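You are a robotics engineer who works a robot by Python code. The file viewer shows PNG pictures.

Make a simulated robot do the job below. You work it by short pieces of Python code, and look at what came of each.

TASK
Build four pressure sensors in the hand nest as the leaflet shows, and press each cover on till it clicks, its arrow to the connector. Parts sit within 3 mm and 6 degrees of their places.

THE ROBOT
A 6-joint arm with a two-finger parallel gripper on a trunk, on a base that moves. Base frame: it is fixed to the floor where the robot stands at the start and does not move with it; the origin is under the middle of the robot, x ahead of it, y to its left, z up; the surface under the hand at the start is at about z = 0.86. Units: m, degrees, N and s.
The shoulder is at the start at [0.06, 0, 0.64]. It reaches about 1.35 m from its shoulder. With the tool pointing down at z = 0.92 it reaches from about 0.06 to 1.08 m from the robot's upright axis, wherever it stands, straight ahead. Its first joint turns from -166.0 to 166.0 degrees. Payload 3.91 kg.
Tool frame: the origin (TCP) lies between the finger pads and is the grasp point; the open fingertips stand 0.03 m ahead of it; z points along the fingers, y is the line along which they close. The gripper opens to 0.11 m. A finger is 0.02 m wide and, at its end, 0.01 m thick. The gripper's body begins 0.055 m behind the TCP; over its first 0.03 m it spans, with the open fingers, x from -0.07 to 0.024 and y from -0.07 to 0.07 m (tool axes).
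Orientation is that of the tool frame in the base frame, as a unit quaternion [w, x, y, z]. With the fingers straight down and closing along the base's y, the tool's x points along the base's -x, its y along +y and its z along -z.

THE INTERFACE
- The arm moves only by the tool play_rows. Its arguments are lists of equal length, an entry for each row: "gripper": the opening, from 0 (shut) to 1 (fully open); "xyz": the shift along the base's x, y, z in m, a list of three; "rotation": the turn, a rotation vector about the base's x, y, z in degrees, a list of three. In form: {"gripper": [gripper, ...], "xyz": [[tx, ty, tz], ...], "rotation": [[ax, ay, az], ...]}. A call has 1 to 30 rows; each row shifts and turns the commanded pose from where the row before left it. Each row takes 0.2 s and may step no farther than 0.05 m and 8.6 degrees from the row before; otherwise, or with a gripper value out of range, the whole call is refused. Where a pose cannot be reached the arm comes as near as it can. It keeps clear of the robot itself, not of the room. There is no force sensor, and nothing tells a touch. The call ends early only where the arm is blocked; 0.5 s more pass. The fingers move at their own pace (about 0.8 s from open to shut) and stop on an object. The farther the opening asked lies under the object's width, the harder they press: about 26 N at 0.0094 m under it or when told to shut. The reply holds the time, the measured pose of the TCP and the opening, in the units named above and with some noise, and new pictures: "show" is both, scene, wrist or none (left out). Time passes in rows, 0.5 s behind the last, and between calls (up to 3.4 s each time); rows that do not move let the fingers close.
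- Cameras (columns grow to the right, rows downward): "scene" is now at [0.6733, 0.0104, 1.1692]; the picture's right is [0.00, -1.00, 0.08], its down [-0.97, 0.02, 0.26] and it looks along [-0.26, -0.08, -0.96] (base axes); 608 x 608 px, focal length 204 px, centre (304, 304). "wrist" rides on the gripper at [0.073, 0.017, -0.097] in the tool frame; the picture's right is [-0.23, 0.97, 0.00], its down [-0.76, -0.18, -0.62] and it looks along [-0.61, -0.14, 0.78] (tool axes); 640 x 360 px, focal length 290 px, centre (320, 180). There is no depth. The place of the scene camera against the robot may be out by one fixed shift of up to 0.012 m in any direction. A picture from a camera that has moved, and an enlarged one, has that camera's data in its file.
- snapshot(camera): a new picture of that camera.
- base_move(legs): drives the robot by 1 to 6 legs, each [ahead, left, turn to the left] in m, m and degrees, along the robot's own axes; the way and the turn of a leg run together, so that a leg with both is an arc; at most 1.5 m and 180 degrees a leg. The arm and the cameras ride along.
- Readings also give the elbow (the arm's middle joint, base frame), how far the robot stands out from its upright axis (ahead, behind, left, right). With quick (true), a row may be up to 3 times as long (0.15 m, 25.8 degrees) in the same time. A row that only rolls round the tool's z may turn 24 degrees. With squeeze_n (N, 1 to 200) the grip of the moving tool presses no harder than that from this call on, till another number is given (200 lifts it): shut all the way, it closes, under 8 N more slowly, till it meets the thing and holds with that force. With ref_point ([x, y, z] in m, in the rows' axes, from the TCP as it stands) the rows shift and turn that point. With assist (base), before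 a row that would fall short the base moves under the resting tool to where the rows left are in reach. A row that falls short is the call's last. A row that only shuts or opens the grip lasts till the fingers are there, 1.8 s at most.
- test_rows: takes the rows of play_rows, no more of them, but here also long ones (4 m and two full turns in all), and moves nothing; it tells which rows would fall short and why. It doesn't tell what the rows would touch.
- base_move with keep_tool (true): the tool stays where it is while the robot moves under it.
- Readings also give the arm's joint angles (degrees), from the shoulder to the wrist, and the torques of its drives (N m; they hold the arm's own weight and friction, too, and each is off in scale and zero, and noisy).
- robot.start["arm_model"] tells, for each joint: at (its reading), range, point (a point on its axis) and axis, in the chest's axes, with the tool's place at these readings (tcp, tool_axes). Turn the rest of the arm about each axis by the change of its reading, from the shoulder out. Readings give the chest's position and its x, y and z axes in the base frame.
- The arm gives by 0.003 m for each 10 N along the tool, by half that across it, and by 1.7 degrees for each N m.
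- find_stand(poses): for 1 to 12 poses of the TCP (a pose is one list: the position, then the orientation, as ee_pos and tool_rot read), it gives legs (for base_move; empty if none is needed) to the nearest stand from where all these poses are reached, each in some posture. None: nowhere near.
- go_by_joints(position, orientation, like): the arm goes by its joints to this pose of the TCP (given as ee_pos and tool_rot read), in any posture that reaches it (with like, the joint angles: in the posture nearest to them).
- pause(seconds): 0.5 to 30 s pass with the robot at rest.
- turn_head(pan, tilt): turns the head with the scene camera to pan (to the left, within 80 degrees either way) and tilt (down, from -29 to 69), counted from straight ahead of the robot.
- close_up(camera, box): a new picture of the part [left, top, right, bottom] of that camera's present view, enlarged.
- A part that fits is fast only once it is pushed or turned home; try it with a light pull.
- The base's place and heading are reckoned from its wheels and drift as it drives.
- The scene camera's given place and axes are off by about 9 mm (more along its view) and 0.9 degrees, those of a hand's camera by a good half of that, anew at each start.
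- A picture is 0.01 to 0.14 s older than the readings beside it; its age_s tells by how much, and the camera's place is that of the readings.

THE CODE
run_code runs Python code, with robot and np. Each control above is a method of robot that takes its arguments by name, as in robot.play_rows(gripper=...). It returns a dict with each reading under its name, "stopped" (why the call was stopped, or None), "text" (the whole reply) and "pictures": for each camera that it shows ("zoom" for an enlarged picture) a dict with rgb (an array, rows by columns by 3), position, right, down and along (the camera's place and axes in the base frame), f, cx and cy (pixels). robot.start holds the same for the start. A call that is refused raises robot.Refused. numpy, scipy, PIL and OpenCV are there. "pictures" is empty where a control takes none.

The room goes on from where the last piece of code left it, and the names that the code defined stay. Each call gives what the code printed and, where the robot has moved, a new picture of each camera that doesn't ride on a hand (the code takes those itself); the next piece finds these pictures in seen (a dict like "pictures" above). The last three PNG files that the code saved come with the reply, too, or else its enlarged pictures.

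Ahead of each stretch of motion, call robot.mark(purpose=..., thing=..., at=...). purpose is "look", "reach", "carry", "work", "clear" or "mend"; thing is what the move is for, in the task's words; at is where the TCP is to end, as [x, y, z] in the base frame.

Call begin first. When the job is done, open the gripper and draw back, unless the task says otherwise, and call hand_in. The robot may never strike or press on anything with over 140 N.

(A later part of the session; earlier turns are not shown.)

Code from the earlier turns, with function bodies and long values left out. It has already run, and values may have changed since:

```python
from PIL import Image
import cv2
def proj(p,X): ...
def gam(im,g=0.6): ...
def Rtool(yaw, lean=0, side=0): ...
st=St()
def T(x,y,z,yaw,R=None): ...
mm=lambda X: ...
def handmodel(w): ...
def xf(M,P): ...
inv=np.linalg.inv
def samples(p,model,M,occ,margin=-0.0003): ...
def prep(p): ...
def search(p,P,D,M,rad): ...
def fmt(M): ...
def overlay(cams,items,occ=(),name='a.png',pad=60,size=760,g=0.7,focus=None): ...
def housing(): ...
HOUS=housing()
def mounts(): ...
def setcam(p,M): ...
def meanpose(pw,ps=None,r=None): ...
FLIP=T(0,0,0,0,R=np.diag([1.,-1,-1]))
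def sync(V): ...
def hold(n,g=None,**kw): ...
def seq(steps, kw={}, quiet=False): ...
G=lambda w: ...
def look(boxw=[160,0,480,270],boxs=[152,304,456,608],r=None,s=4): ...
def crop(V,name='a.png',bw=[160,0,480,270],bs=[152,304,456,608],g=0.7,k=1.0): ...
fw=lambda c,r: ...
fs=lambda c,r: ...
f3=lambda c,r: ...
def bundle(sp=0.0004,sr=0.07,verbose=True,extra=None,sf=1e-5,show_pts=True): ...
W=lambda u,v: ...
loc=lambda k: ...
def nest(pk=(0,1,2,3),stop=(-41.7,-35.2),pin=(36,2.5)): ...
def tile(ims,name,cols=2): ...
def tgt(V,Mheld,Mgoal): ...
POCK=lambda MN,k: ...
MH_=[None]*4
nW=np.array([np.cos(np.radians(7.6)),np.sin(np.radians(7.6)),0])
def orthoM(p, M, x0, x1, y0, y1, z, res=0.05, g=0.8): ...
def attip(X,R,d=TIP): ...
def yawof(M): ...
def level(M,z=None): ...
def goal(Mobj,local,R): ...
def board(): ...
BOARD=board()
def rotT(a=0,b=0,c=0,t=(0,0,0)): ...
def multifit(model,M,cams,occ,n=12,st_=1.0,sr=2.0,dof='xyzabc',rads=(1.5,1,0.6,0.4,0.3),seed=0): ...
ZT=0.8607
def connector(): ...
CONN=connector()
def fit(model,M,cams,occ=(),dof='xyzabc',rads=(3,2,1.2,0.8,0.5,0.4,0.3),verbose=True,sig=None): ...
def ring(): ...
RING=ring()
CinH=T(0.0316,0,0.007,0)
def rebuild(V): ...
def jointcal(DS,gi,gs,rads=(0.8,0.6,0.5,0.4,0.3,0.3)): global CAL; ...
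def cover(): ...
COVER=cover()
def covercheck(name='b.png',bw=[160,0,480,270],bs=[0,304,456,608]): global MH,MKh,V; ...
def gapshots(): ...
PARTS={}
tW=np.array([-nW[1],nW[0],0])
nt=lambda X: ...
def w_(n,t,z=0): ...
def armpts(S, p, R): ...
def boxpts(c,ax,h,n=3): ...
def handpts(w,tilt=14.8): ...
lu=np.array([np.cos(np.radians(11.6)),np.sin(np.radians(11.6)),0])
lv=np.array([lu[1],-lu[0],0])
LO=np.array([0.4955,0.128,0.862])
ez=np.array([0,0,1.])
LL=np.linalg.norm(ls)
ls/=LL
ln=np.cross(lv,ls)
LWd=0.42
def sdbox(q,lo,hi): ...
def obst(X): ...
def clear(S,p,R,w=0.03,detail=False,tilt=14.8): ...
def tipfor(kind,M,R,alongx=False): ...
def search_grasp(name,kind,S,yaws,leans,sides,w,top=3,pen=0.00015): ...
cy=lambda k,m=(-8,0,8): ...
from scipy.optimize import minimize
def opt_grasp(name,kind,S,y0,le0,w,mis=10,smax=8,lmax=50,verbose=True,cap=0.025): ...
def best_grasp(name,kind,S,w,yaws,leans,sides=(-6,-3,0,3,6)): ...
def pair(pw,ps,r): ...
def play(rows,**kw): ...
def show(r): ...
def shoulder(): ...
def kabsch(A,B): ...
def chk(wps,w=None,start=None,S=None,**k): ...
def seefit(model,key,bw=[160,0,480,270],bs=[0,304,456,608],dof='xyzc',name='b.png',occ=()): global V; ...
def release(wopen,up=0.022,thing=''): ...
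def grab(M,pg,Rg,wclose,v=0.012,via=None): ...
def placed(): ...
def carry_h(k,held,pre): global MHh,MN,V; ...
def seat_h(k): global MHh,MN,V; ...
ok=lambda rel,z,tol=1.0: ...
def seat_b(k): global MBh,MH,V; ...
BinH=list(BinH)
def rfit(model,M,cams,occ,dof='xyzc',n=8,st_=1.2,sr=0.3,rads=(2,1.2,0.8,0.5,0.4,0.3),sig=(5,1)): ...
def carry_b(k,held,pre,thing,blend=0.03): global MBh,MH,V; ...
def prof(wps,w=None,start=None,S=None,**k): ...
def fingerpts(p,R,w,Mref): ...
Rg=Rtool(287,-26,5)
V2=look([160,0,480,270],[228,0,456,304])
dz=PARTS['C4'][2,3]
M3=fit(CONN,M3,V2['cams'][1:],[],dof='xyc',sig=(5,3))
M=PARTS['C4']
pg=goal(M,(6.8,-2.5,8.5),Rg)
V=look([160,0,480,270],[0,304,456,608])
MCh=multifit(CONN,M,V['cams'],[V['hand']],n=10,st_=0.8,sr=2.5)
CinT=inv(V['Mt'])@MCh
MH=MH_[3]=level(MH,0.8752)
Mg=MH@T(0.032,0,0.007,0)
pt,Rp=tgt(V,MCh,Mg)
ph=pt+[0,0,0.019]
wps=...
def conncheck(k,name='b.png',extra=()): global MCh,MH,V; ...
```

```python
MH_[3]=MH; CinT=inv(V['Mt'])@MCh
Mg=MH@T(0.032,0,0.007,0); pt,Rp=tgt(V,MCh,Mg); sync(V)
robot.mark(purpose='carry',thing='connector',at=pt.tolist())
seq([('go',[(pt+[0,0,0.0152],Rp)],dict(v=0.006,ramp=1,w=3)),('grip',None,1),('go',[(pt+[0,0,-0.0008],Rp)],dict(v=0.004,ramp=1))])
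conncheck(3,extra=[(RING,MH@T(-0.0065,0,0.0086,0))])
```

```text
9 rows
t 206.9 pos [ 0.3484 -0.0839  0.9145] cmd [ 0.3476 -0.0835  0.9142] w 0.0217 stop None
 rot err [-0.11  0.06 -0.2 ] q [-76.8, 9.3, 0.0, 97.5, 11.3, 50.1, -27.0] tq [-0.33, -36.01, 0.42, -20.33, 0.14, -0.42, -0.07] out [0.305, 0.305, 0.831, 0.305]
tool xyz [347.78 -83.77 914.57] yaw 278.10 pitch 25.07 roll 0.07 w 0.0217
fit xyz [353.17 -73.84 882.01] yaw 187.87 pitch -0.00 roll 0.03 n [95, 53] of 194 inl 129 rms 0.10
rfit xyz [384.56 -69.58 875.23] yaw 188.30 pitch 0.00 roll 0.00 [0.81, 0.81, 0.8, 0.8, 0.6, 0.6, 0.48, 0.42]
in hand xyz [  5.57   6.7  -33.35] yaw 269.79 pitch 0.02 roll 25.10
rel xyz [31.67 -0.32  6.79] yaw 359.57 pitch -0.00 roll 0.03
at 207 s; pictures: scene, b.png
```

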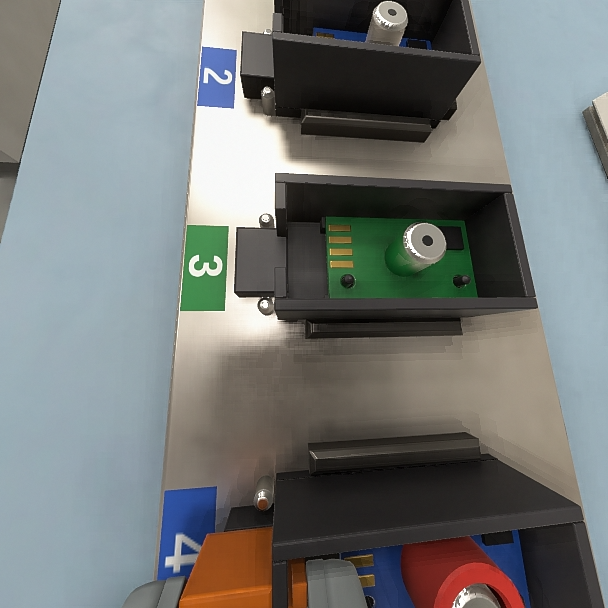

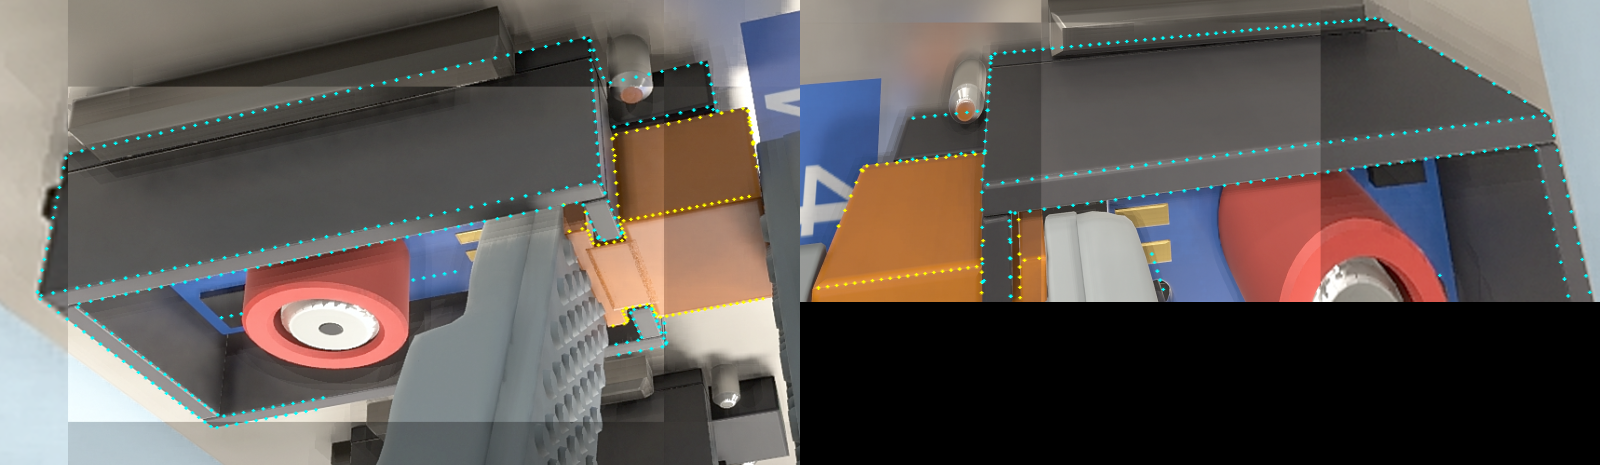

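```python
MH_[3]=MH; S=shoulder(); M=PARTS['C3']; res=[]
for yw in range(264,286,3):
    for le in range(-58,-33,3):
        for sd in range(-2,13,2):
            R=Rtool(yw,le,sd); p=attip(tipfor('conn',M,R,False)+[0,0,0.0003*abs(sd)],R); c=clear(S,p,R,0.030,True)
            if c[0]>0: 
                d=c[1]; res.append((min(d['wall'][0],d['rib'][0]-0.001,d['board'][0]-0.006,d['table'][0],d['foot'][0]),yw,le,sd,{k:(round(v[0]*1e3,1),v[1]) for k,v in d.items()},c[2]))
res.sort(key=lambda o:-o[0])
for o in res[:16]: print('%.4f'%o[0],*o[1:])
```

```text
0.0087 276 -49 10 {'board': (14.7, 'fore'), 'rib': (11.6, 'body'), 'wall': (8.9, 'body'), 'table': (11.6, 'cam'), 'foot': (14.0, 'cam')} [ 49.  43. -84.]
0.0085 270 -49 2 {'board': (14.7, 'fore'), 'rib': (10.0, 'body'), 'wall': (8.5, 'body'), 'table': (14.2, 'cam'), 'foot': (11.3, 'cam')} [ 49.  44. -74.]
0.0083 273 -49 6 {'board': (14.3, 'fore'), 'rib': (10.9, 'body'), 'wall': (9.7, 'body'), 'table': (13.0, 'cam'), 'foot': (12.2, 'cam')} [ 49.  43. -79.]
0.0081 273 -49 4 {'board': (17.0, 'fore'), 'rib': (13.2, 'body'), 'wall': (8.1, 'body'), 'table': (13.6, 'cam'), 'foot': (13.2, 'cam')} [ 49.  45. -78.]
0.0072 276 -49 8 {'board': (17.0, 'fore'), 'rib': (14.3, 'body'), 'wall': (7.2, 'body'), 'table': (12.3, 'cam'), 'foot': (15.1, 'cam')} [ 49.  44. -83.]
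0.0067 267 -49 -2 {'board': (15.5, 'fore'), 'rib': (10.2, 'body'), 'wall': (6.7, 'body'), 'table': (15.1, 'finger'), 'foot': (12.2, 'cam')} [ 49.  44. -69.]
0.0066 279 -49 12 {'board': (17.7, 'fore'), 'rib': (13.5, 'body'), 'wall': (6.6, 'body'), 'table': (10.8, 'cam'), 'foot': (17.8, 'cam')} [ 50.  44. -89.]
0.0065 267 -49 0 {'board': (12.5, 'fore'), 'rib': (7.5, 'body'), 'wall': (9.2, 'body'), 'table': (14.6, 'cam'), 'foot': (10.5, 'cam')} [ 48.  43. -70.]
0.0063 276 -49 12 {'board': (12.3, 'fore'), 'rib': (8.9, 'body'), 'wall': (10.7, 'body'), 'table': (10.8, 'cam'), 'foot': (12.9, 'cam')} [ 49.  41. -86.]
0.0060 270 -49 0 {'board': (17.8, 'fore'), 'rib': (12.4, 'body'), 'wall': (6.0, 'body'), 'table': (14.6, 'cam'), 'foot': (12.0, 'cam')} [ 49.  45. -73.]
0.0059 273 -52 4 {'board': (24.4, 'fore'), 'rib': (13.0, 'body'), 'wall': (8.0, 'body'), 'table': (5.9, 'cam'), 'foot': (6.7, 'cam')} [ 54.  44. -82.]
0.0058 270 -49 4 {'board': (11.8, 'fore'), 'rib': (7.6, 'body'), 'wall': (11.1, 'body'), 'table': (13.6, 'cam'), 'foot': (10.5, 'cam')} [ 48.  42. -75.]
0.0058 273 -49 8 {'board': (11.8, 'fore'), 'rib': (8.7, 'body'), 'wall': (11.4, 'body'), 'table': (12.3, 'cam'), 'foot': (11.3, 'cam')} [ 49.  42. -80.]
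0.0057 273 -52 2 {'board': (27.1, 'fore'), 'rib': (14.8, 'body'), 'wall': (5.7, 'body'), 'table': (6.5, 'cam'), 'foot': (7.5, 'cam')} [ 54.  45. -81.]
0.0057 276 -46 6 {'board': (11.7, 'fore'), 'rib': (16.5, 'body'), 'wall': (5.8, 'body'), 'table': (14.8, 'finger'), 'foot': (22.2, 'cam')} [ 45.  47. -77.]
0.0055 273 -49 2 {'board': (20.0, 'fore'), 'rib': (15.6, 'body'), 'wall': (5.5, 'body'), 'table': (14.2, 'cam'), 'foot': (14.1, 'cam')} [ 49.  46. -76.]
at 207 s; pictures: none, as the robot has not moved
```

```python
Rg=Rtool(273,-49,5); M=PARTS['C3']; pg=goal(M,(8.7,0,11.3),Rg); ph=pg-Rg[:,2]*0.024
print(pg,nt(pg),nt(ph),clear(S,pg,Rg,0.034,True),clear(S,ph,Rg,0.034,True))
for o in fingerpts(pg,Rg,0.034,M): print(o[0])
sync(V); p1=st.p+[0,0,0.02]
def score(c): 
    d=c[1]; return min(d['wall'][0],d['rib'][0]-0.001,d['board'][0]-0.005,d['table'][0],d['foot'][0]) if c[0]!=-1 else -1
# best cross-section pose for several t along the gap
for t_ in (-0.21,-0.24,-0.27,-0.30,-0.34,-0.38,-0.42):
    f=lambda x:-min(score(clear(S,w_(x[0]/1e3,t_,x[1]/1e3),Rtool(*x[2:]),0.034,True)),0.03)*1e3+0.0005*((x[1]-915)**2)+0.01*((x[2]-275)**2+(x[3]+49)**2+(x[4]-5)**2)
    r_=minimize(f,[783,915,273,-49,5],method='Nelder-Mead',options=dict(maxfev=400,initial_simplex=np.r_[[[783,915,273,-49,5]],[783,915,273,-49,5]+np.eye(5)*4]))
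    x=r_.x; c=clear(S,w_(x[0]/1e3,t_,x[1]/1e3),Rtool(*x[2:]),0.034,True); print(t_,x.round(1),{k:(round(v[0]*1e3,1),v[1]) for k,v in c[1].items()})
```

```text
[ 0.80484103 -0.08043814  0.88974158] [ 0.7871 -0.1862  0.8897] [ 0.7843 -0.2041  0.9054] (0.0089, {'board': (0.0156, 'fore'), 'rib': (0.012, 'body'), 'wall': (0.0089, 'body'), 'table': (0.0131, 'cam'), 'foot': (0.0125, 'cam')}, array([ 49.,  44., -78.]), np.float64(0.928)) (0.0117, {'board': (0.0241, 'fore'), 'rib': (0.0123, 'body'), 'wall': (0.0117, 'body'), 'table': (0.0287, 'cam'), 'foot': (0.0259, 'cam')}, array([ 49.,  45., -78.]), np.float64(0.923))
[ 12.52 -17.13   2.3 ]
[ -0.64 -16.29  17.34]
[18.04 16.29  5.26]
[ 4.88 17.13 20.3 ]
-0.21 [781.3 918.3 275.1 -48.7   4.2] {'board': (27.5, 'fore'), 'rib': (13.2, 'body'), 'wall': (12.2, 'body'), 'table': (42.7, 'cam'), 'foot': (39.8, 'cam')}
-0.24 [784.9 948.8 266.4 -53.7   5.8] {'board': (40.7, 'fore'), 'rib': (18.4, 'body'), 'wall': (17.4, 'body'), 'table': (60.9, 'cam'), 'foot': (58.9, 'cam')}
-0.27 [770.4 924.1 272.6 -48.9   7.4] {'board': (43.6, 'head'), 'rib': (28.4, 'body'), 'wall': (27.4, 'body'), 'table': (46.4, 'cam'), 'foot': (43.6, 'finger')}
-0.3 [764.6 920.4 274.1 -49.1   4.5] {'board': (44.8, 'head'), 'rib': (31.0, 'head'), 'wall': (30.0, 'body'), 'table': (43.7, 'cam'), 'foot': (40.4, 'finger')}
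-0.34 [766.8 912.4 275.2 -44.1   9.4] {'board': (39.4, 'head'), 'rib': (33.4, 'head'), 'wall': (30.0, 'body'), 'table': (34.2, 'finger'), 'foot': (30.0, 'finger')}
-0.38 [764.1 920.2 275.  -48.8   5.4] {'board': (58.9, 'head'), 'rib': (74.2, 'head'), 'wall': (30.0, 'body'), 'table': (43.8, 'cam'), 'foot': (54.7, 'tip')}
-0.42 [764.1 920.2 275.  -48.8   5.4] {'board': (84.9, 'head'), 'rib': (112.0, 'head'), 'wall': (30.0, 'body'), 'table': (43.8, 'cam'), 'foot': (83.5, 'tip')}
at 207 s; pictures: none, as the robot has not moved
```

```python
sync(V)
release(0.026,0.02,'connector')
V=look([160,0,480,270],[0,304,456,608])
MH=fit(HOUS,MH,V['cams'],[V['hand'],(CONN,MH@CinH),(RING,MH@T(-0.0065,0,0.0086,0))],dof='xyzc',sig=(1,0.3),rads=(1.5,0.8,0.5,0.3))
MC=fit(CONN,MH@CinH,V['cams'],[V['hand'],(HOUS,MH)],sig=(1,1),rads=(1,0.5,0.3))
rel=inv(MH)@MC; print('rel',fmt(rel)); MH_[3]=MH
overlay(V['cams'],[(CONN,MC),(HOUS,MH)],[V['hand']],name='a.png',pad=60,size=800)
if abs(rel[2,3]-0.007)<0.001:
    wps=[(st.p+[0.015,-0.05,0.035],Rtool(277.6,-30,0)),(w_(0.55,-0.45,0.975),Rtool(276,-42,2)),(w_(0.74,-0.46,0.945),Rtool(275,-49,5)),(w_(0.765,-0.38,0.928),Rtool(274,-49,5)),(w_(0.766,-0.30,0.925),Rtool(274,-49,5))]
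    prof(wps,w=0.034,blend=0.03,ramp=3)
    if chk(wps,w=0.034,blend=0.03,ramp=3)>0.024:
        robot.mark(purpose='reach',thing='connector',at=pg.tolist())
        seq([('go',wps,dict(blend=0.03,ramp=3,g=G(0.034),gspan=(0.2,0.6)))])
        V=look([0,0,640,360],[0,0,608,608],s=2)
```

```text
tool xyz [348.19 -83.22 934.23] yaw 278.12 pitch 25.09 roll 0.06 w 0.0257
fit xyz [384.68 -69.36 875.3 ] yaw 188.32 pitch 0.00 roll 0.00 n [293, 284] of 637 inl 532 rms 0.09
fit xyz [353.31 -73.6  882.25] yaw 188.16 pitch 0.06 roll 0.67 n [189, 139] of 337 inl 307 rms 0.09
rel xyz [31.66 -0.34  6.95] yaw 359.84 pitch 0.06 roll 0.67
0 [ 0.348 -0.084  0.935] {'board': (162, 'finger'), 'rib': (179, 'tip'), 'wall': (455, 'body'), 'table': (64, 'finger'), 'foot': (164, 'finger')} [ 11.  52. -27.]
1 [ 0.349 -0.089  0.939] {'board': (163, 'finger'), 'rib': (183, 'tip'), 'wall': (454, 'body'), 'table': (68, 'finger'), 'foot': (165, 'finger')} [ 12.  52. -27.]
2 [ 0.355 -0.106  0.95 ] {'board': (166, 'tip'), 'rib': (195, 'tip'), 'wall': (451, 'body'), 'table': (80, 'finger'), 'foot': (169, 'finger')} [ 13.  51. -29.]
3 [ 0.366 -0.134  0.967] {'board': (167, 'tip'), 'rib': (187, 'body'), 'wall': (444, 'body'), 'table': (96, 'finger'), 'foot': (172, 'finger')} [ 15.  50. -31.]
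4 [ 0.394 -0.164  0.97 ] {'board': (150, 'tip'), 'rib': (164, 'body'), 'wall': (421, 'body'), 'table': (99, 'finger'), 'foot': (156, 'finger')} [ 18.  49. -36.]
5 [ 0.424 -0.194  0.971] {'board': (130, 'tip'), 'rib': (138, 'finger'), 'wall': (395, 'body'), 'table': (99, 'finger'), 'foot': (139, 'finger')} [ 22.  49. -42.]
6 [ 0.454 -0.224  0.972] {'board': (110, 'tip'), 'rib': (113, 'tip'), 'wall': (370, 'body'), 'table': (100, 'finger'), 'foot': (123, 'finger')} [ 25.  49. -48.]
7 [ 0.484 -0.254  0.972] {'board': (90, 'tip'), 'rib': (97, 'tip'), 'wall': (344, 'body'), 'table': (100, 'finger'), 'foot': (111, 'finger')} [ 29.  49. -54.]
8 [ 0.514 -0.284  0.973] {'board': (70, 'tip'), 'rib': (91, 'tip'), 'wall': (318, 'body'), 'table': (100, 'finger'), 'foot': (102, 'finger')} [ 32.  50. -60.]
9 [ 0.544 -0.314  0.974] {'board': (52, 'tip'), 'rib': (100, 'tip'), 'wall': (293, 'body'), 'table': (101, 'finger'), 'foot': (103, 'finger')} [ 36.  52. -66.]
10 [ 0.574 -0.343  0.974] {'board': (49, 'tip'), 'rib': (113, 'head'), 'wall': (267, 'body'), 'table': (101, 'finger'), 'foot': (116, 'tip')} [ 39.  53. -72.]
11 [ 0.606 -0.369  0.974] {'board': (61, 'head'), 'rib': (130, 'head'), 'wall': (240, 'body'), 'table': (100, 'finger'), 'foot': (131, 'tip')} [ 42.  55. -78.]
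12 [ 0.646 -0.37   0.968] {'board': (50, 'head'), 'rib': (132, 'head'), 'wall': (200, 'body'), 'table': (94, 'finger'), 'foot': (132, 'tip')} [ 45.  56. -82.]
13 [ 0.688 -0.367  0.962] {'board': (53, 'head'), 'rib': (134, 'head'), 'wall': (159, 'body'), 'table': (87, 'finger'), 'foot': (131, 'tip')} [ 47.  56. -86.]
14 [ 0.73  -0.363  0.955] {'board': (55, 'head'), 'rib': (137, 'head'), 'wall': (118, 'body'), 'table': (80, 'finger'), 'foot': (130, 'tip')} [ 50.  56. -90.]
15 [ 0.771 -0.36   0.949] {'board': (71, 'head'), 'rib': (144, 'head'), 'wall': (77, 'body'), 'table': (73, 'finger'), 'foot': (128, 'tip')} [ 52.  57. -93.]
16 [ 0.797 -0.339  0.941] {'board': (79, 'head'), 'rib': (130, 'head'), 'wall': (49, 'body'), 'table': (65, 'cam'), 'foot': (112, 'tip')} [ 53.  56. -93.]
17 [ 0.804 -0.3    0.933] {'board': (66, 'head'), 'rib': (95, 'head'), 'wall': (37, 'body'), 'table': (56, 'cam'), 'foot': (79, 'tip')} [ 53.  53. -91.]
18 [ 0.806 -0.259  0.928] {'board': (46, 'head'), 'rib': (60, 'head'), 'wall': (30, 'body'), 'table': (51, 'cam'), 'foot': (52, 'finger')} [ 53.  51. -89.]
19 [ 0.802 -0.224  0.926] {'board': (40, 'head'), 'rib': (37, 'head'), 'wall': (29, 'body'), 'table': (49, 'cam'), 'foot': (46, 'finger')} [ 52.  50. -87.]
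20 [ 0.8   -0.203  0.925] {'board': (42, 'head'), 'rib': (34, 'head'), 'wall': (29, 'body'), 'table': (49, 'cam'), 'foot': (45, 'finger')} [ 51.  49. -85.]
21 [ 0.799 -0.196  0.925] {'board': (42, 'head'), 'rib': (32, 'head'), 'wall': (29, 'body'), 'table': (48, 'cam'), 'foot': (45, 'finger')} [ 51.  49. -85.]
 path 21 rows; worst at 20.5 (0.029, {'board': (0.0422, 'head'), 'rib': (0.0333, 'head'), 'wall': (0.029, 'body'), 'table': (0.0485, 'cam'), 'foot': (0.0449, 'finger')}, array([ 51.,  49., -85.]), np.float64(0.871))
21 rows
t 213.2 pos [ 0.8009 -0.1968  0.9246] cmd [ 0.7989 -0.1961  0.925 ] w 0.0333 stop None
 rot err [-0.16  0.03  0.06] q [-39.0, 18.1, 0.0, 89.9, 51.0, 48.8, -84.5] tq [-0.91, -43.19, 0.09, -22.33, 0.66, -0.12, -0.06] out [0.722, 0.305, 0.678, 0.305]
tool xyz [ 800.1  -196.37  924.46] yaw 279.71 pitch 48.67 roll 7.50 w 0.0333
at 213 s; pictures: scene, a.png
```

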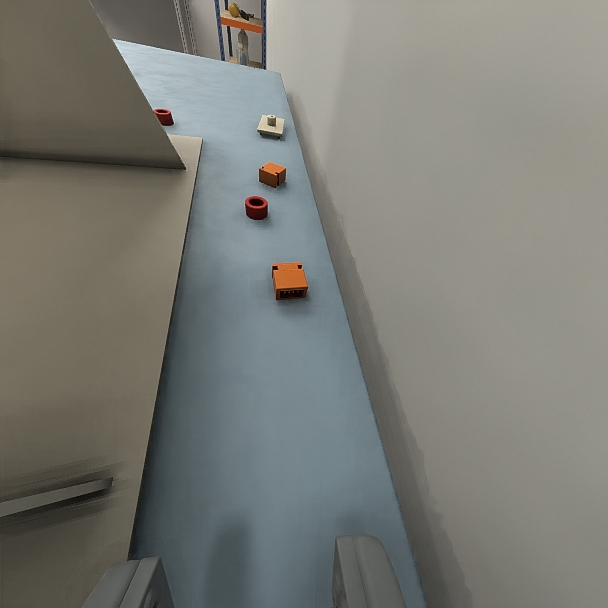

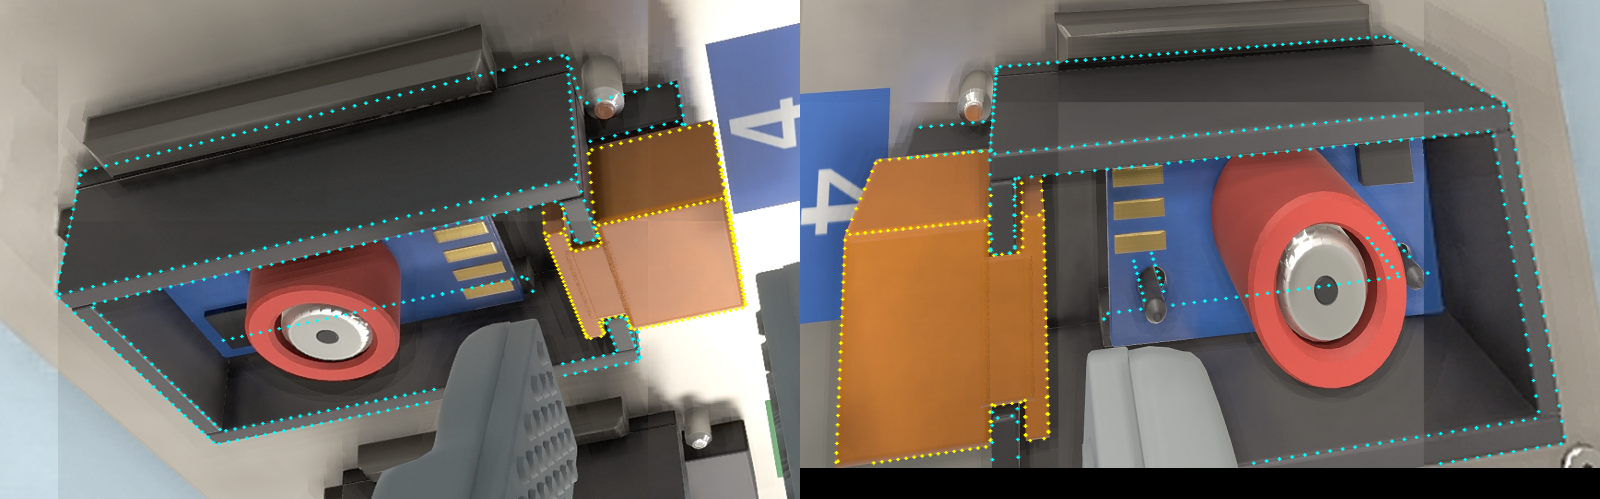

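```python
print(LO,lu,lv,ez,ls,LL,LWd)
def standlines():
    L=[]; B=np.array([ls@lu,ls[2]])*LL*0.97
    for v in (0.084,0.336):
        for dv in(-0.002,0.002): L.append((LO+lu*0.185+lv*(v+dv)+ez*0.003,LO+lu*B[0]+lv*(v+dv)+ez*B[1]))
    L.append((LO+lu*0.195+ez*0.003,LO+lu*0.195+lv*LWd+ez*0.003))
    c=[LO,LO+lv*LWd,LO+lv*LWd+ls*LL,LO+ls*LL]
    L+=[(c[i],c[(i+1)%4]) for i in range(4)]
    L.append((w_(0.83,-0.6,ZT),w_(0.83,0.6,ZT)))
    return L
def drawlines(p,L,size=1200,g=0.7):
    k=size/p['rgb'].shape[1]; im=cv2.resize(gam(p['rgb'],g),None,fx=k,fy=k)
    for a,b in L:
        X=a+(b-a)*np.linspace(0,1,max(2,int(np.linalg.norm(b-a)/0.005)))[:,None]; ok_=(X-np.array(p['position']))@np.array(p['along'])>0.01
        for u,v in proj(p,X[ok_]): 
            if abs(u)<1e4 and abs(v)<1e4: cv2.circle(im,(int(u*k),int(v*k)),2,(255,255,0),-1)
    return im
Image.fromarray(drawlines(V['cams'][0],standlines(),1280)).save('a.png'); Image.fromarray(drawlines(V['cams'][1],standlines(),1000)).save('b.png')
print(nt(LO+lu*0.185+lv*0.336),nt(LO+ls*LL+lv*LWd))
```

```text
[0.4955 0.128  0.862 ] [0.97957525 0.20107792 0.        ] [ 0.20107792 -0.97957525  0.        ] [0. 0. 1.] [0.48617643 0.09979769 0.86814337] 0.30524912194322273 0.42
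[ 0.7161 -0.2609  0.862 ] [ 0.6885 -0.3471  1.127 ]
at 213 s; pictures: a.png, b.png
```

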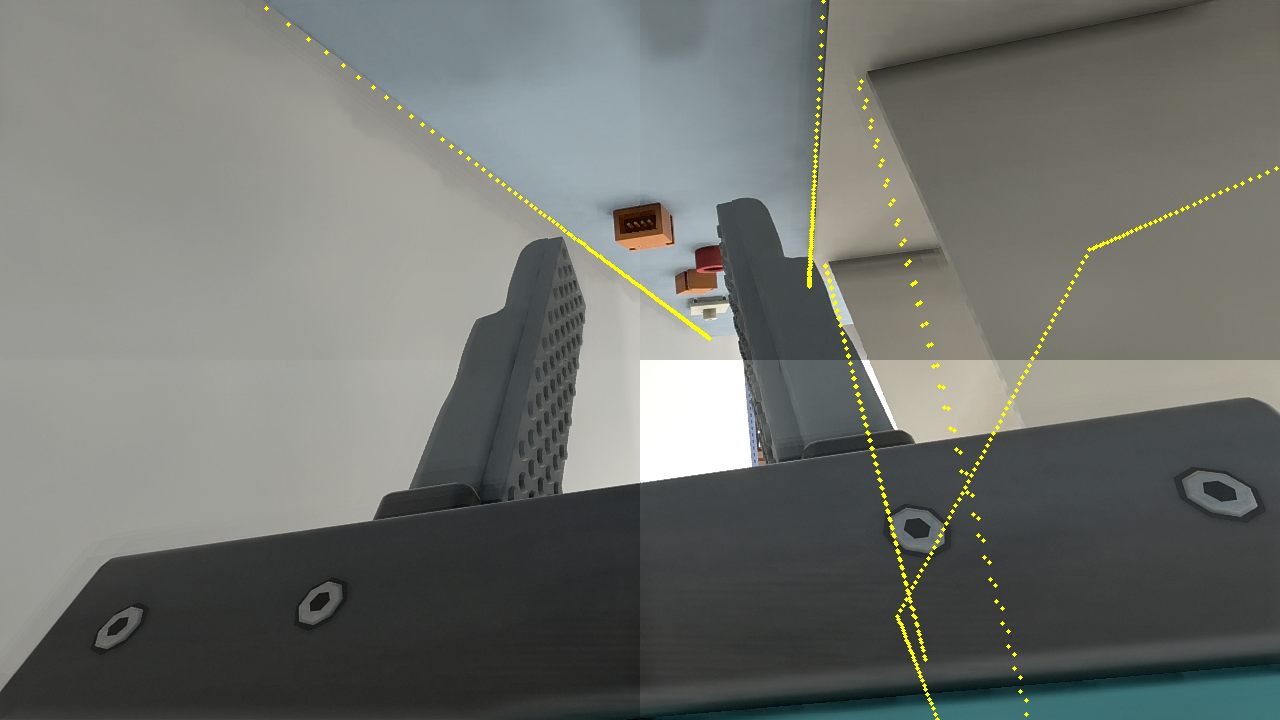

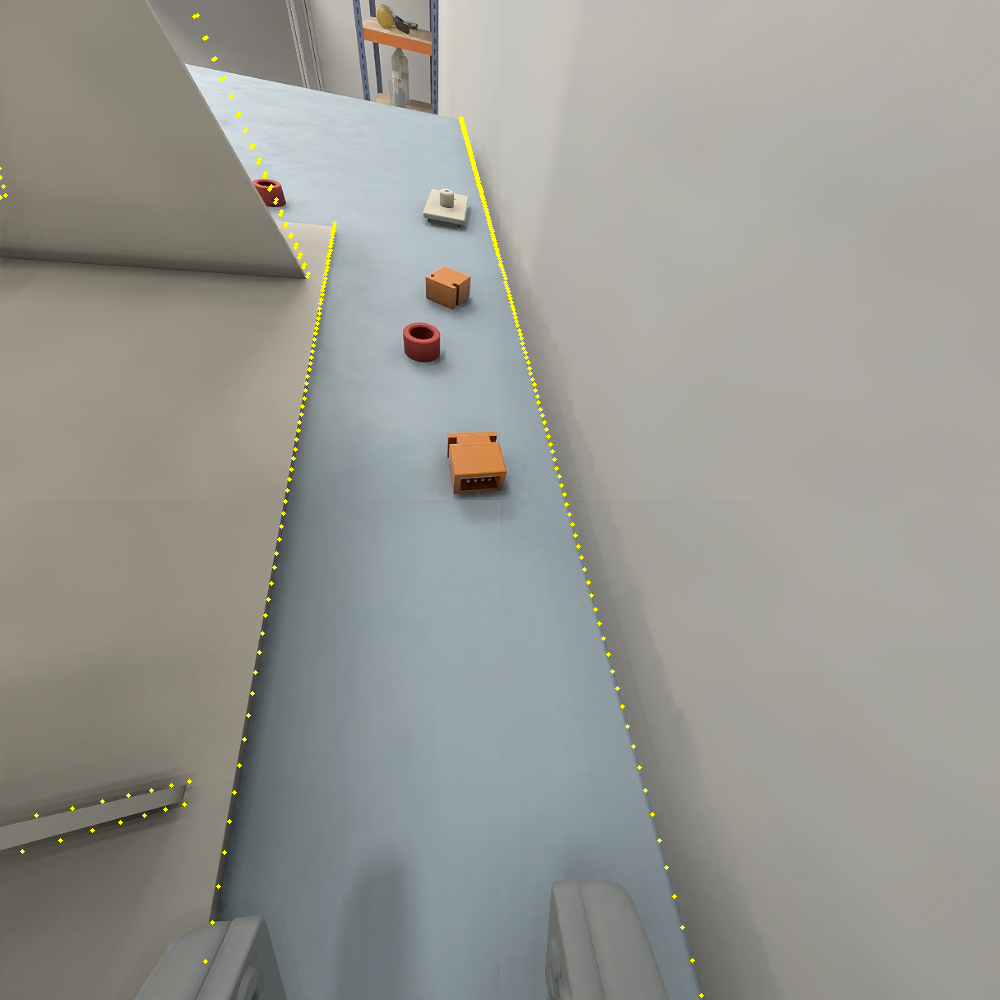

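```python
def hitplane(p,u,v,size,P0,nrm_):
    k=p['rgb'].shape[1]/size; d=np.array(p['along'])+np.array(p['right'])*(u*k-p['cx'])/p['f']+np.array(p['down'])*(v*k-p['cy'])/p['f']; o=np.array(p['position'])
    return o+d*((P0-o)@nrm_)/(d@nrm_)
for c,size,pts,v in ((0,1280,[(868,72),(942,248),(1023,425)],0.3375),(0,1280,[(828,263),(893,428)],0.0855),(1,1000,[(307,276),(254,183),(146,0)],0.0855)):
    for u_,v_ in pts:
        X=hitplane(V['cams'][c],u_,v_,size,LO+lv*v,lv)-LO; print(c,'u %.4f z %.4f'%(X@lu,X[2]))
print(np.array([ls@lu,ls[2]])*LL)
```

```text
0 u 0.1832 z 0.0008
0 u 0.1708 z 0.0464
0 u 0.1578 z 0.0890
0 u 0.1834 z 0.0014
0 u 0.1531 z 0.1123
1 u 0.1845 z 0.0030
1 u 0.1722 z 0.0454
1 u 0.1563 z 0.0958
[0.15149926 0.265     ]
at 213 s; pictures: none, as the robot has not moved
```

```python
def obst(X):
    q=X-LO; out={}
    out['board']=sdbox(np.stack([q@ls,q@lv,q@ln],-1),np.array([0,0,-0.003]),np.array([LL,LWd,0.003]))
    u,v,z=q@lu,q@lv,q@ez; A=np.array([0.1855,0.]); B=np.array([0.1245,0.2175]); d=(B-A)/np.linalg.norm(B-A)
    e1=(u-A[0])*d[1]-(z-A[1])*d[0]; e2=-u*ls[2]+z*(ls@lu); e=np.maximum(np.maximum(e1,e2),z-B[1])
    dv=np.minimum(abs(v-0.084),abs(v-0.336))-0.002; out['rib']=np.where(e>0,np.hypot(e,np.maximum(dv,0)),dv)
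    out['wall']=0.848-X@nW
    out['table']=sdbox(np.stack([X@nW,X@tW,X[...,2]],-1),np.array([0.23,-0.6,0.78]),np.array([0.83,0.6,ZT]))
    out['foot']=sdbox(np.stack([u,v,z],-1),np.array([0,0,-0.002]),np.array([0.195,LWd,0.003]))
    return out
V=look([280,60,400,150],[228,228,342,342])
M=fit(CONN,PARTS['C3'],V['cams'],[V['hand']],dof='xyzc',sig=(3,2)); print(mm(M[:3,3]-PARTS['C3'][:3,3]))
overlay(V['cams'],[(CONN,M)],[V['hand']],name='a.png',pad=60,size=500)
S=shoulder(); res=[]
for yw in range(266,282,2):
    for le in range(-52,-43,1):
        for sd in range(2,11,2):
            R=Rtool(yw,le,sd); p=goal(M,(8.7,0,10.3+0.25*sd),R); c=clear(S,p,R,0.034,True)
            d=c[1]; res.append((min(d['wall'][0],d['rib'][0]-0.001,d['board'][0]-0.005,d['table'][0],d['foot'][0]),yw,le,sd,{k:(round(v[0]*1e3,1),v[1]) for k,v in d.items()},c[2]))
res.sort(key=lambda o:-o[0])
for o in res[:12]: print('%.4f'%o[0],*o[1:])
```

```text
tool xyz [ 800.1  -196.37  924.46] yaw 279.71 pitch 48.67 roll 7.50 w 0.0333
fit xyz [803.98 -50.23 859.13] yaw 282.50 pitch 0.00 roll 0.00 n [223, 232] of 463 inl 390 rms 0.08
[ 0.51  0.52 -1.02]
0.0087 274 -50 8 {'board': (16.3, 'fore'), 'rib': (17.9, 'body'), 'wall': (9.3, 'body'), 'table': (8.7, 'cam'), 'foot': (9.7, 'cam')} [ 51.  42. -83.]
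0.0086 272 -50 4 {'board': (18.0, 'fore'), 'rib': (19.3, 'body'), 'wall': (8.6, 'body'), 'table': (10.0, 'cam'), 'foot': (9.1, 'cam')} [ 51.  44. -78.]
0.0086 274 -49 8 {'board': (13.6, 'fore'), 'rib': (18.4, 'body'), 'wall': (9.4, 'body'), 'table': (11.3, 'cam'), 'foot': (11.8, 'cam')} [ 49.  43. -81.]
0.0085 272 -49 4 {'board': (15.4, 'fore'), 'rib': (19.7, 'body'), 'wall': (8.5, 'body'), 'table': (12.6, 'cam'), 'foot': (11.4, 'cam')} [ 49.  44. -77.]
0.0083 276 -49 10 {'board': (14.6, 'fore'), 'rib': (18.9, 'body'), 'wall': (8.3, 'body'), 'table': (10.6, 'cam'), 'foot': (13.6, 'cam')} [ 49.  43. -84.]
0.0082 272 -50 6 {'board': (15.3, 'fore'), 'rib': (16.9, 'body'), 'wall': (10.5, 'body'), 'table': (9.3, 'cam'), 'foot': (8.2, 'cam')} [ 50.  42. -80.]
0.0080 270 -50 2 {'board': (17.3, 'fore'), 'rib': (18.2, 'body'), 'wall': (8.1, 'body'), 'table': (10.5, 'cam'), 'foot': (8.0, 'cam')} [ 50.  43. -75.]
0.0080 274 -50 10 {'board': (13.8, 'fore'), 'rib': (16.1, 'body'), 'wall': (11.0, 'body'), 'table': (8.0, 'cam'), 'foot': (8.7, 'cam')} [ 51.  41. -84.]
0.0080 276 -50 10 {'board': (17.4, 'fore'), 'rib': (18.6, 'body'), 'wall': (8.1, 'body'), 'table': (8.0, 'cam'), 'foot': (11.8, 'cam')} [ 51.  43. -86.]
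0.0079 270 -49 2 {'board': (14.8, 'fore'), 'rib': (18.8, 'body'), 'wall': (7.9, 'body'), 'table': (13.2, 'cam'), 'foot': (10.5, 'cam')} [ 49.  44. -74.]
0.0079 272 -48 4 {'board': (12.9, 'fore'), 'rib': (20.1, 'body'), 'wall': (8.5, 'body'), 'table': (13.7, 'finger'), 'foot': (13.8, 'cam')} [ 47.  44. -75.]
0.0078 274 -48 6 {'board': (13.5, 'fore'), 'rib': (20.9, 'body'), 'wall': (7.8, 'body'), 'table': (13.0, 'finger'), 'foot': (15.0, 'cam')} [ 47.  45. -78.]
at 213 s; pictures: a.png
```

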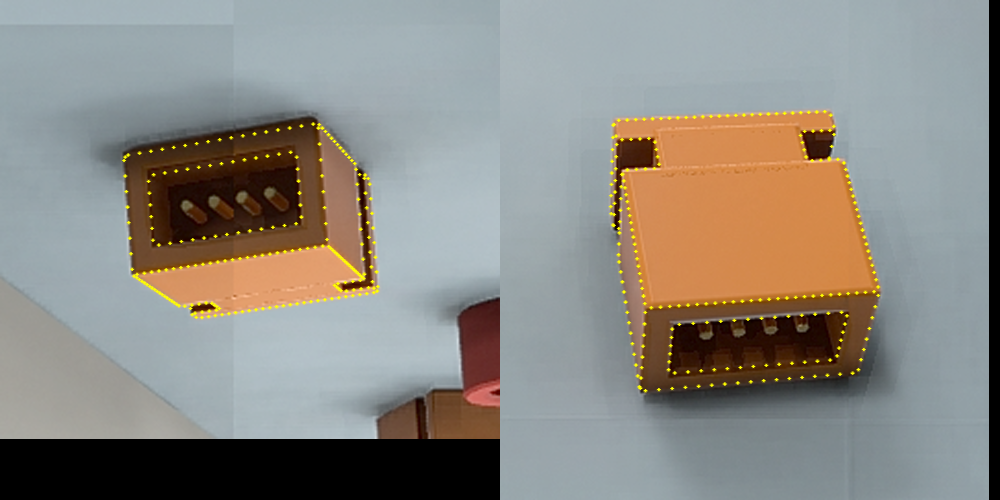

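```python
PARTS['C3']=M; Rg=Rtool(272.5,-49.4,5); pg=goal(M,(8.7,0,11.4),Rg); ph=pg-Rg[:,2]*0.024
sync(V)
wps=[(w_(0.775,-0.25,0.92),Rg),(ph,Rg)]
prof(wps,w=0.034,blend=0.02,v=0.025)
robot.mark(purpose='reach',thing='connector',at=pg.tolist())
seq([('go',wps,dict(blend=0.02,v=0.025))])
M=seefit(CONN,'C3')
pg=goal(M,(8.7,0,11.4),Rg); print(clear(S,pg,Rg,0.034,True))
```

```text
0 [ 0.8   -0.196  0.924] {'board': (44, 'head'), 'rib': (39, 'tip'), 'wall': (28, 'body'), 'table': (48, 'cam'), 'foot': (44, 'finger')} [ 51.  49. -85.]
1 [ 0.8   -0.191  0.924] {'board': (45, 'head'), 'rib': (38, 'finger'), 'wall': (27, 'body'), 'table': (48, 'cam'), 'foot': (44, 'finger')} [ 51.  49. -84.]
2 [ 0.801 -0.176  0.923] {'board': (48, 'head'), 'rib': (36, 'finger'), 'wall': (25, 'body'), 'table': (46, 'cam'), 'foot': (43, 'finger')} [ 51.  48. -83.]
3 [ 0.801 -0.157  0.921] {'board': (53, 'head'), 'rib': (29, 'body'), 'wall': (23, 'body'), 'table': (44, 'cam'), 'foot': (42, 'finger')} [ 50.  47. -82.]
4 [ 0.802 -0.137  0.917] {'board': (47, 'fore'), 'rib': (22, 'body'), 'wall': (20, 'body'), 'table': (39, 'cam'), 'foot': (40, 'cam')} [ 50.  46. -80.]
5 [ 0.803 -0.118  0.911] {'board': (35, 'fore'), 'rib': (19, 'body'), 'wall': (16, 'body'), 'table': (33, 'cam'), 'foot': (30, 'cam')} [ 50.  45. -79.]
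6 [ 0.804 -0.103  0.906] {'board': (27, 'fore'), 'rib': (18, 'body'), 'wall': (13, 'body'), 'table': (28, 'cam'), 'foot': (25, 'cam')} [ 49.  45. -79.]
7 [ 0.805 -0.098  0.904] {'board': (24, 'fore'), 'rib': (19, 'body'), 'wall': (12, 'body'), 'table': (27, 'cam'), 'foot': (24, 'cam')} [ 49.  45. -78.]
7 rows
t 215.1 pos [ 0.8031 -0.0982  0.9044] cmd [ 0.8046 -0.0983  0.9042] w 0.0333 stop None
 rot err [ 0.21  0.08 -0.12] q [-44.2, 24.7, 0.0, 82.5, 49.7, 44.2, -78.7] tq [-0.1, -51.52, 0.38, -21.9, 0.69, -0.27, -0.08] out [0.725, 0.305, 0.776, 0.305]
tool xyz [803.65 -98.36 904.33] yaw 278.17 pitch 49.47 roll 7.50 w 0.0333
fit xyz [803.81 -50.83 859.83] yaw 282.60 pitch 0.00 roll 0.00 n [224, 156] of 387 inl 360 rms 0.08
moved [-0.17 -0.6   0.7 ]
(0.0093, {'board': (0.0161, 'fore'), 'rib': (0.0192, 'body'), 'wall': (0.0093, 'body'), 'table': (0.0118, 'cam'), 'foot': (0.0109, 'cam')}, array([ 49.,  44., -78.]), np.float64(0.927))
at 215 s; pictures: scene, b.png
```

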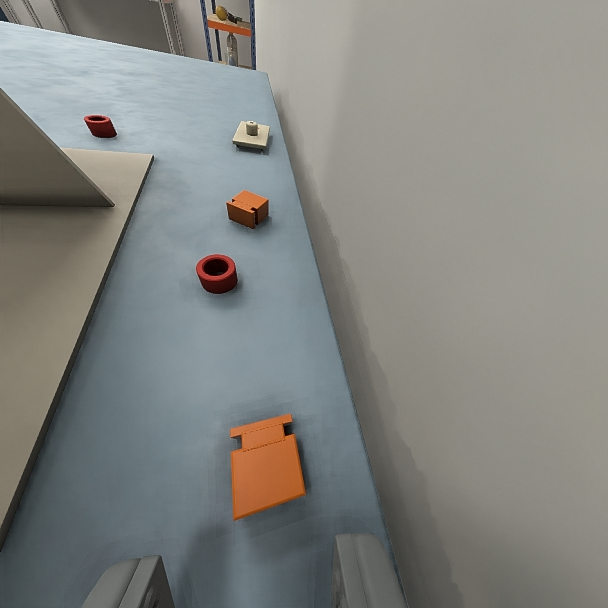

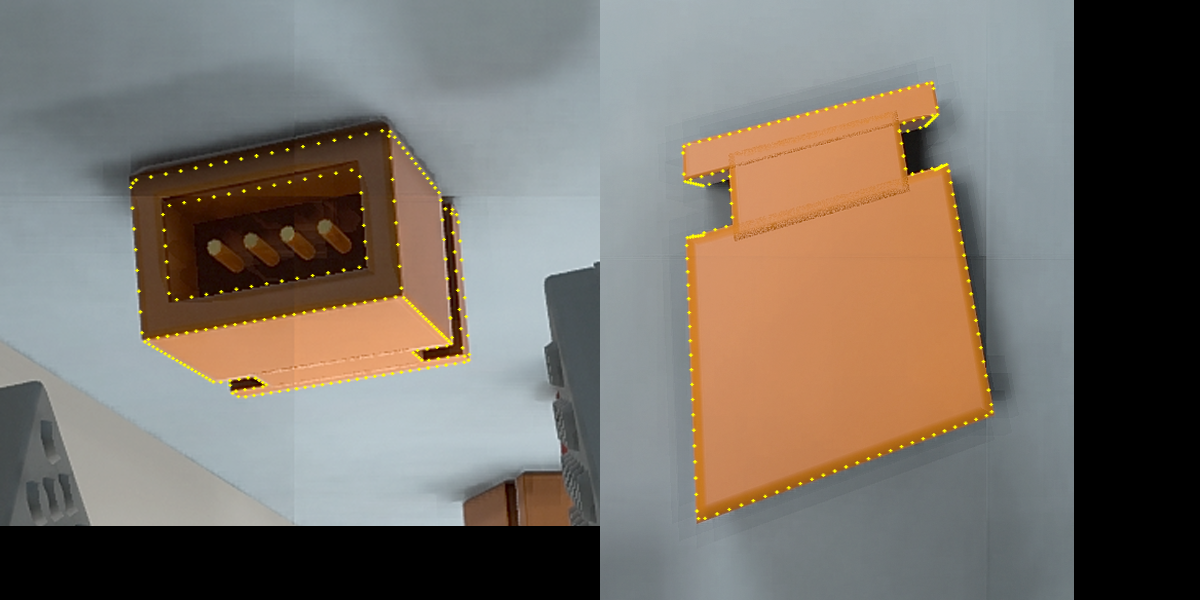

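```python
VK=V; V2=look([280,60,400,150],[76,76,304,304])
items=[]
for key,model,dof in (('R3',RING,'xy'),('C2',CONN,'xyc'),('KB',COVER,'xyc'),('R2',RING,'xy')):
    M_=PARTS[key].copy(); print(key,fmt(M_)); M_[2,3]-=0.0008
    M_=fit(model,M_,V2['cams'][1:],[],dof=dof,sig=(5,3),rads=(4,3,2,1.2,0.8,0.5)); items.append((model,M_))
overlay(V2['cams'][1:],items,[],name='a.png',pad=40,size=900)
V=VK
robot.mark(purpose='reach',thing='connector',at=pg.tolist())
held=grab(M,pg,Rg,0.011,via=[],v=0.009)
V=look([160,0,480,270],[0,304,456,608])
MCh=multifit(CONN,M@rotT(0,0,-6),V['cams'],[V['hand']],n=14,st_=0.8,sr=3)
print('in hand',fmt(inv(V['Mt']@FLIP)@MCh))
overlay(V['cams'],[(CONN,MCh)],[V['hand']],name='b.png',pad=100,size=700)
```

```text
tool xyz [803.65 -98.36 904.33] yaw 278.17 pitch 49.47 roll 7.50 w 0.0333
R3 xyz [770.27  24.22 860.7 ] yaw 0.00 pitch 0.00 roll 0.00
fit xyz [771.24  26.97 859.9 ] yaw 0.00 pitch 0.00 roll 0.00 n [80] of 80 inl 79 rms 0.06
C2 xyz [775.72  84.53 860.7 ] yaw 65.27 pitch 0.00 roll 0.00
fit xyz [776.94  86.17 859.9 ] yaw 65.13 pitch 0.00 roll 0.00 n [194] of 194 inl 158 rms 0.11
KB xyz [762.57 249.52 866.  ] yaw 90.21 pitch 0.00 roll 0.00
fit xyz [763.72 250.15 865.2 ] yaw 90.78 pitch 0.00 roll 0.00 n [218] of 234 inl 110 rms 0.10
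R2 xyz [627.36 199.86 860.7 ] yaw 0.00 pitch 0.00 roll 0.00
fit xyz [626.84 201.67 859.9 ] yaw 0.00 pitch 0.00 roll 0.00 n [81] of 81 inl 62 rms 0.08
6 rows
t 216.7 pos [ 0.8065 -0.0807  0.8894] cmd [ 0.805  -0.0806  0.8894] w 0.0204 stop None
 rot err [-0.29 -0.01 -0.35] q [-45.0, 26.4, 0.0, 81.1, 49.0, 43.5, -77.9] tq [-0.19, -51.68, 0.59, -21.02, 0.67, -0.16, 0.03] out [0.728, 0.305, 0.794, 0.305]
tool xyz [805.65 -80.12 889.67] yaw 277.93 pitch 48.95 roll 7.36 w 0.0204
  0.92 xyz [805.61 -48.6  860.  ] yaw 274.89 pitch 0.41 roll 1.07
  0.92 xyz [805.62 -48.6  860.  ] yaw 274.90 pitch 0.42 roll 1.17
  0.70 xyz [805.56 -50.51 860.65] yaw 274.68 pitch -7.42 roll 0.26
in hand xyz [  1.86  -1.25 -43.23] yaw 3.74 pitch -48.49 roll -6.59
at 217 s; pictures: scene, a.png, b.png
```

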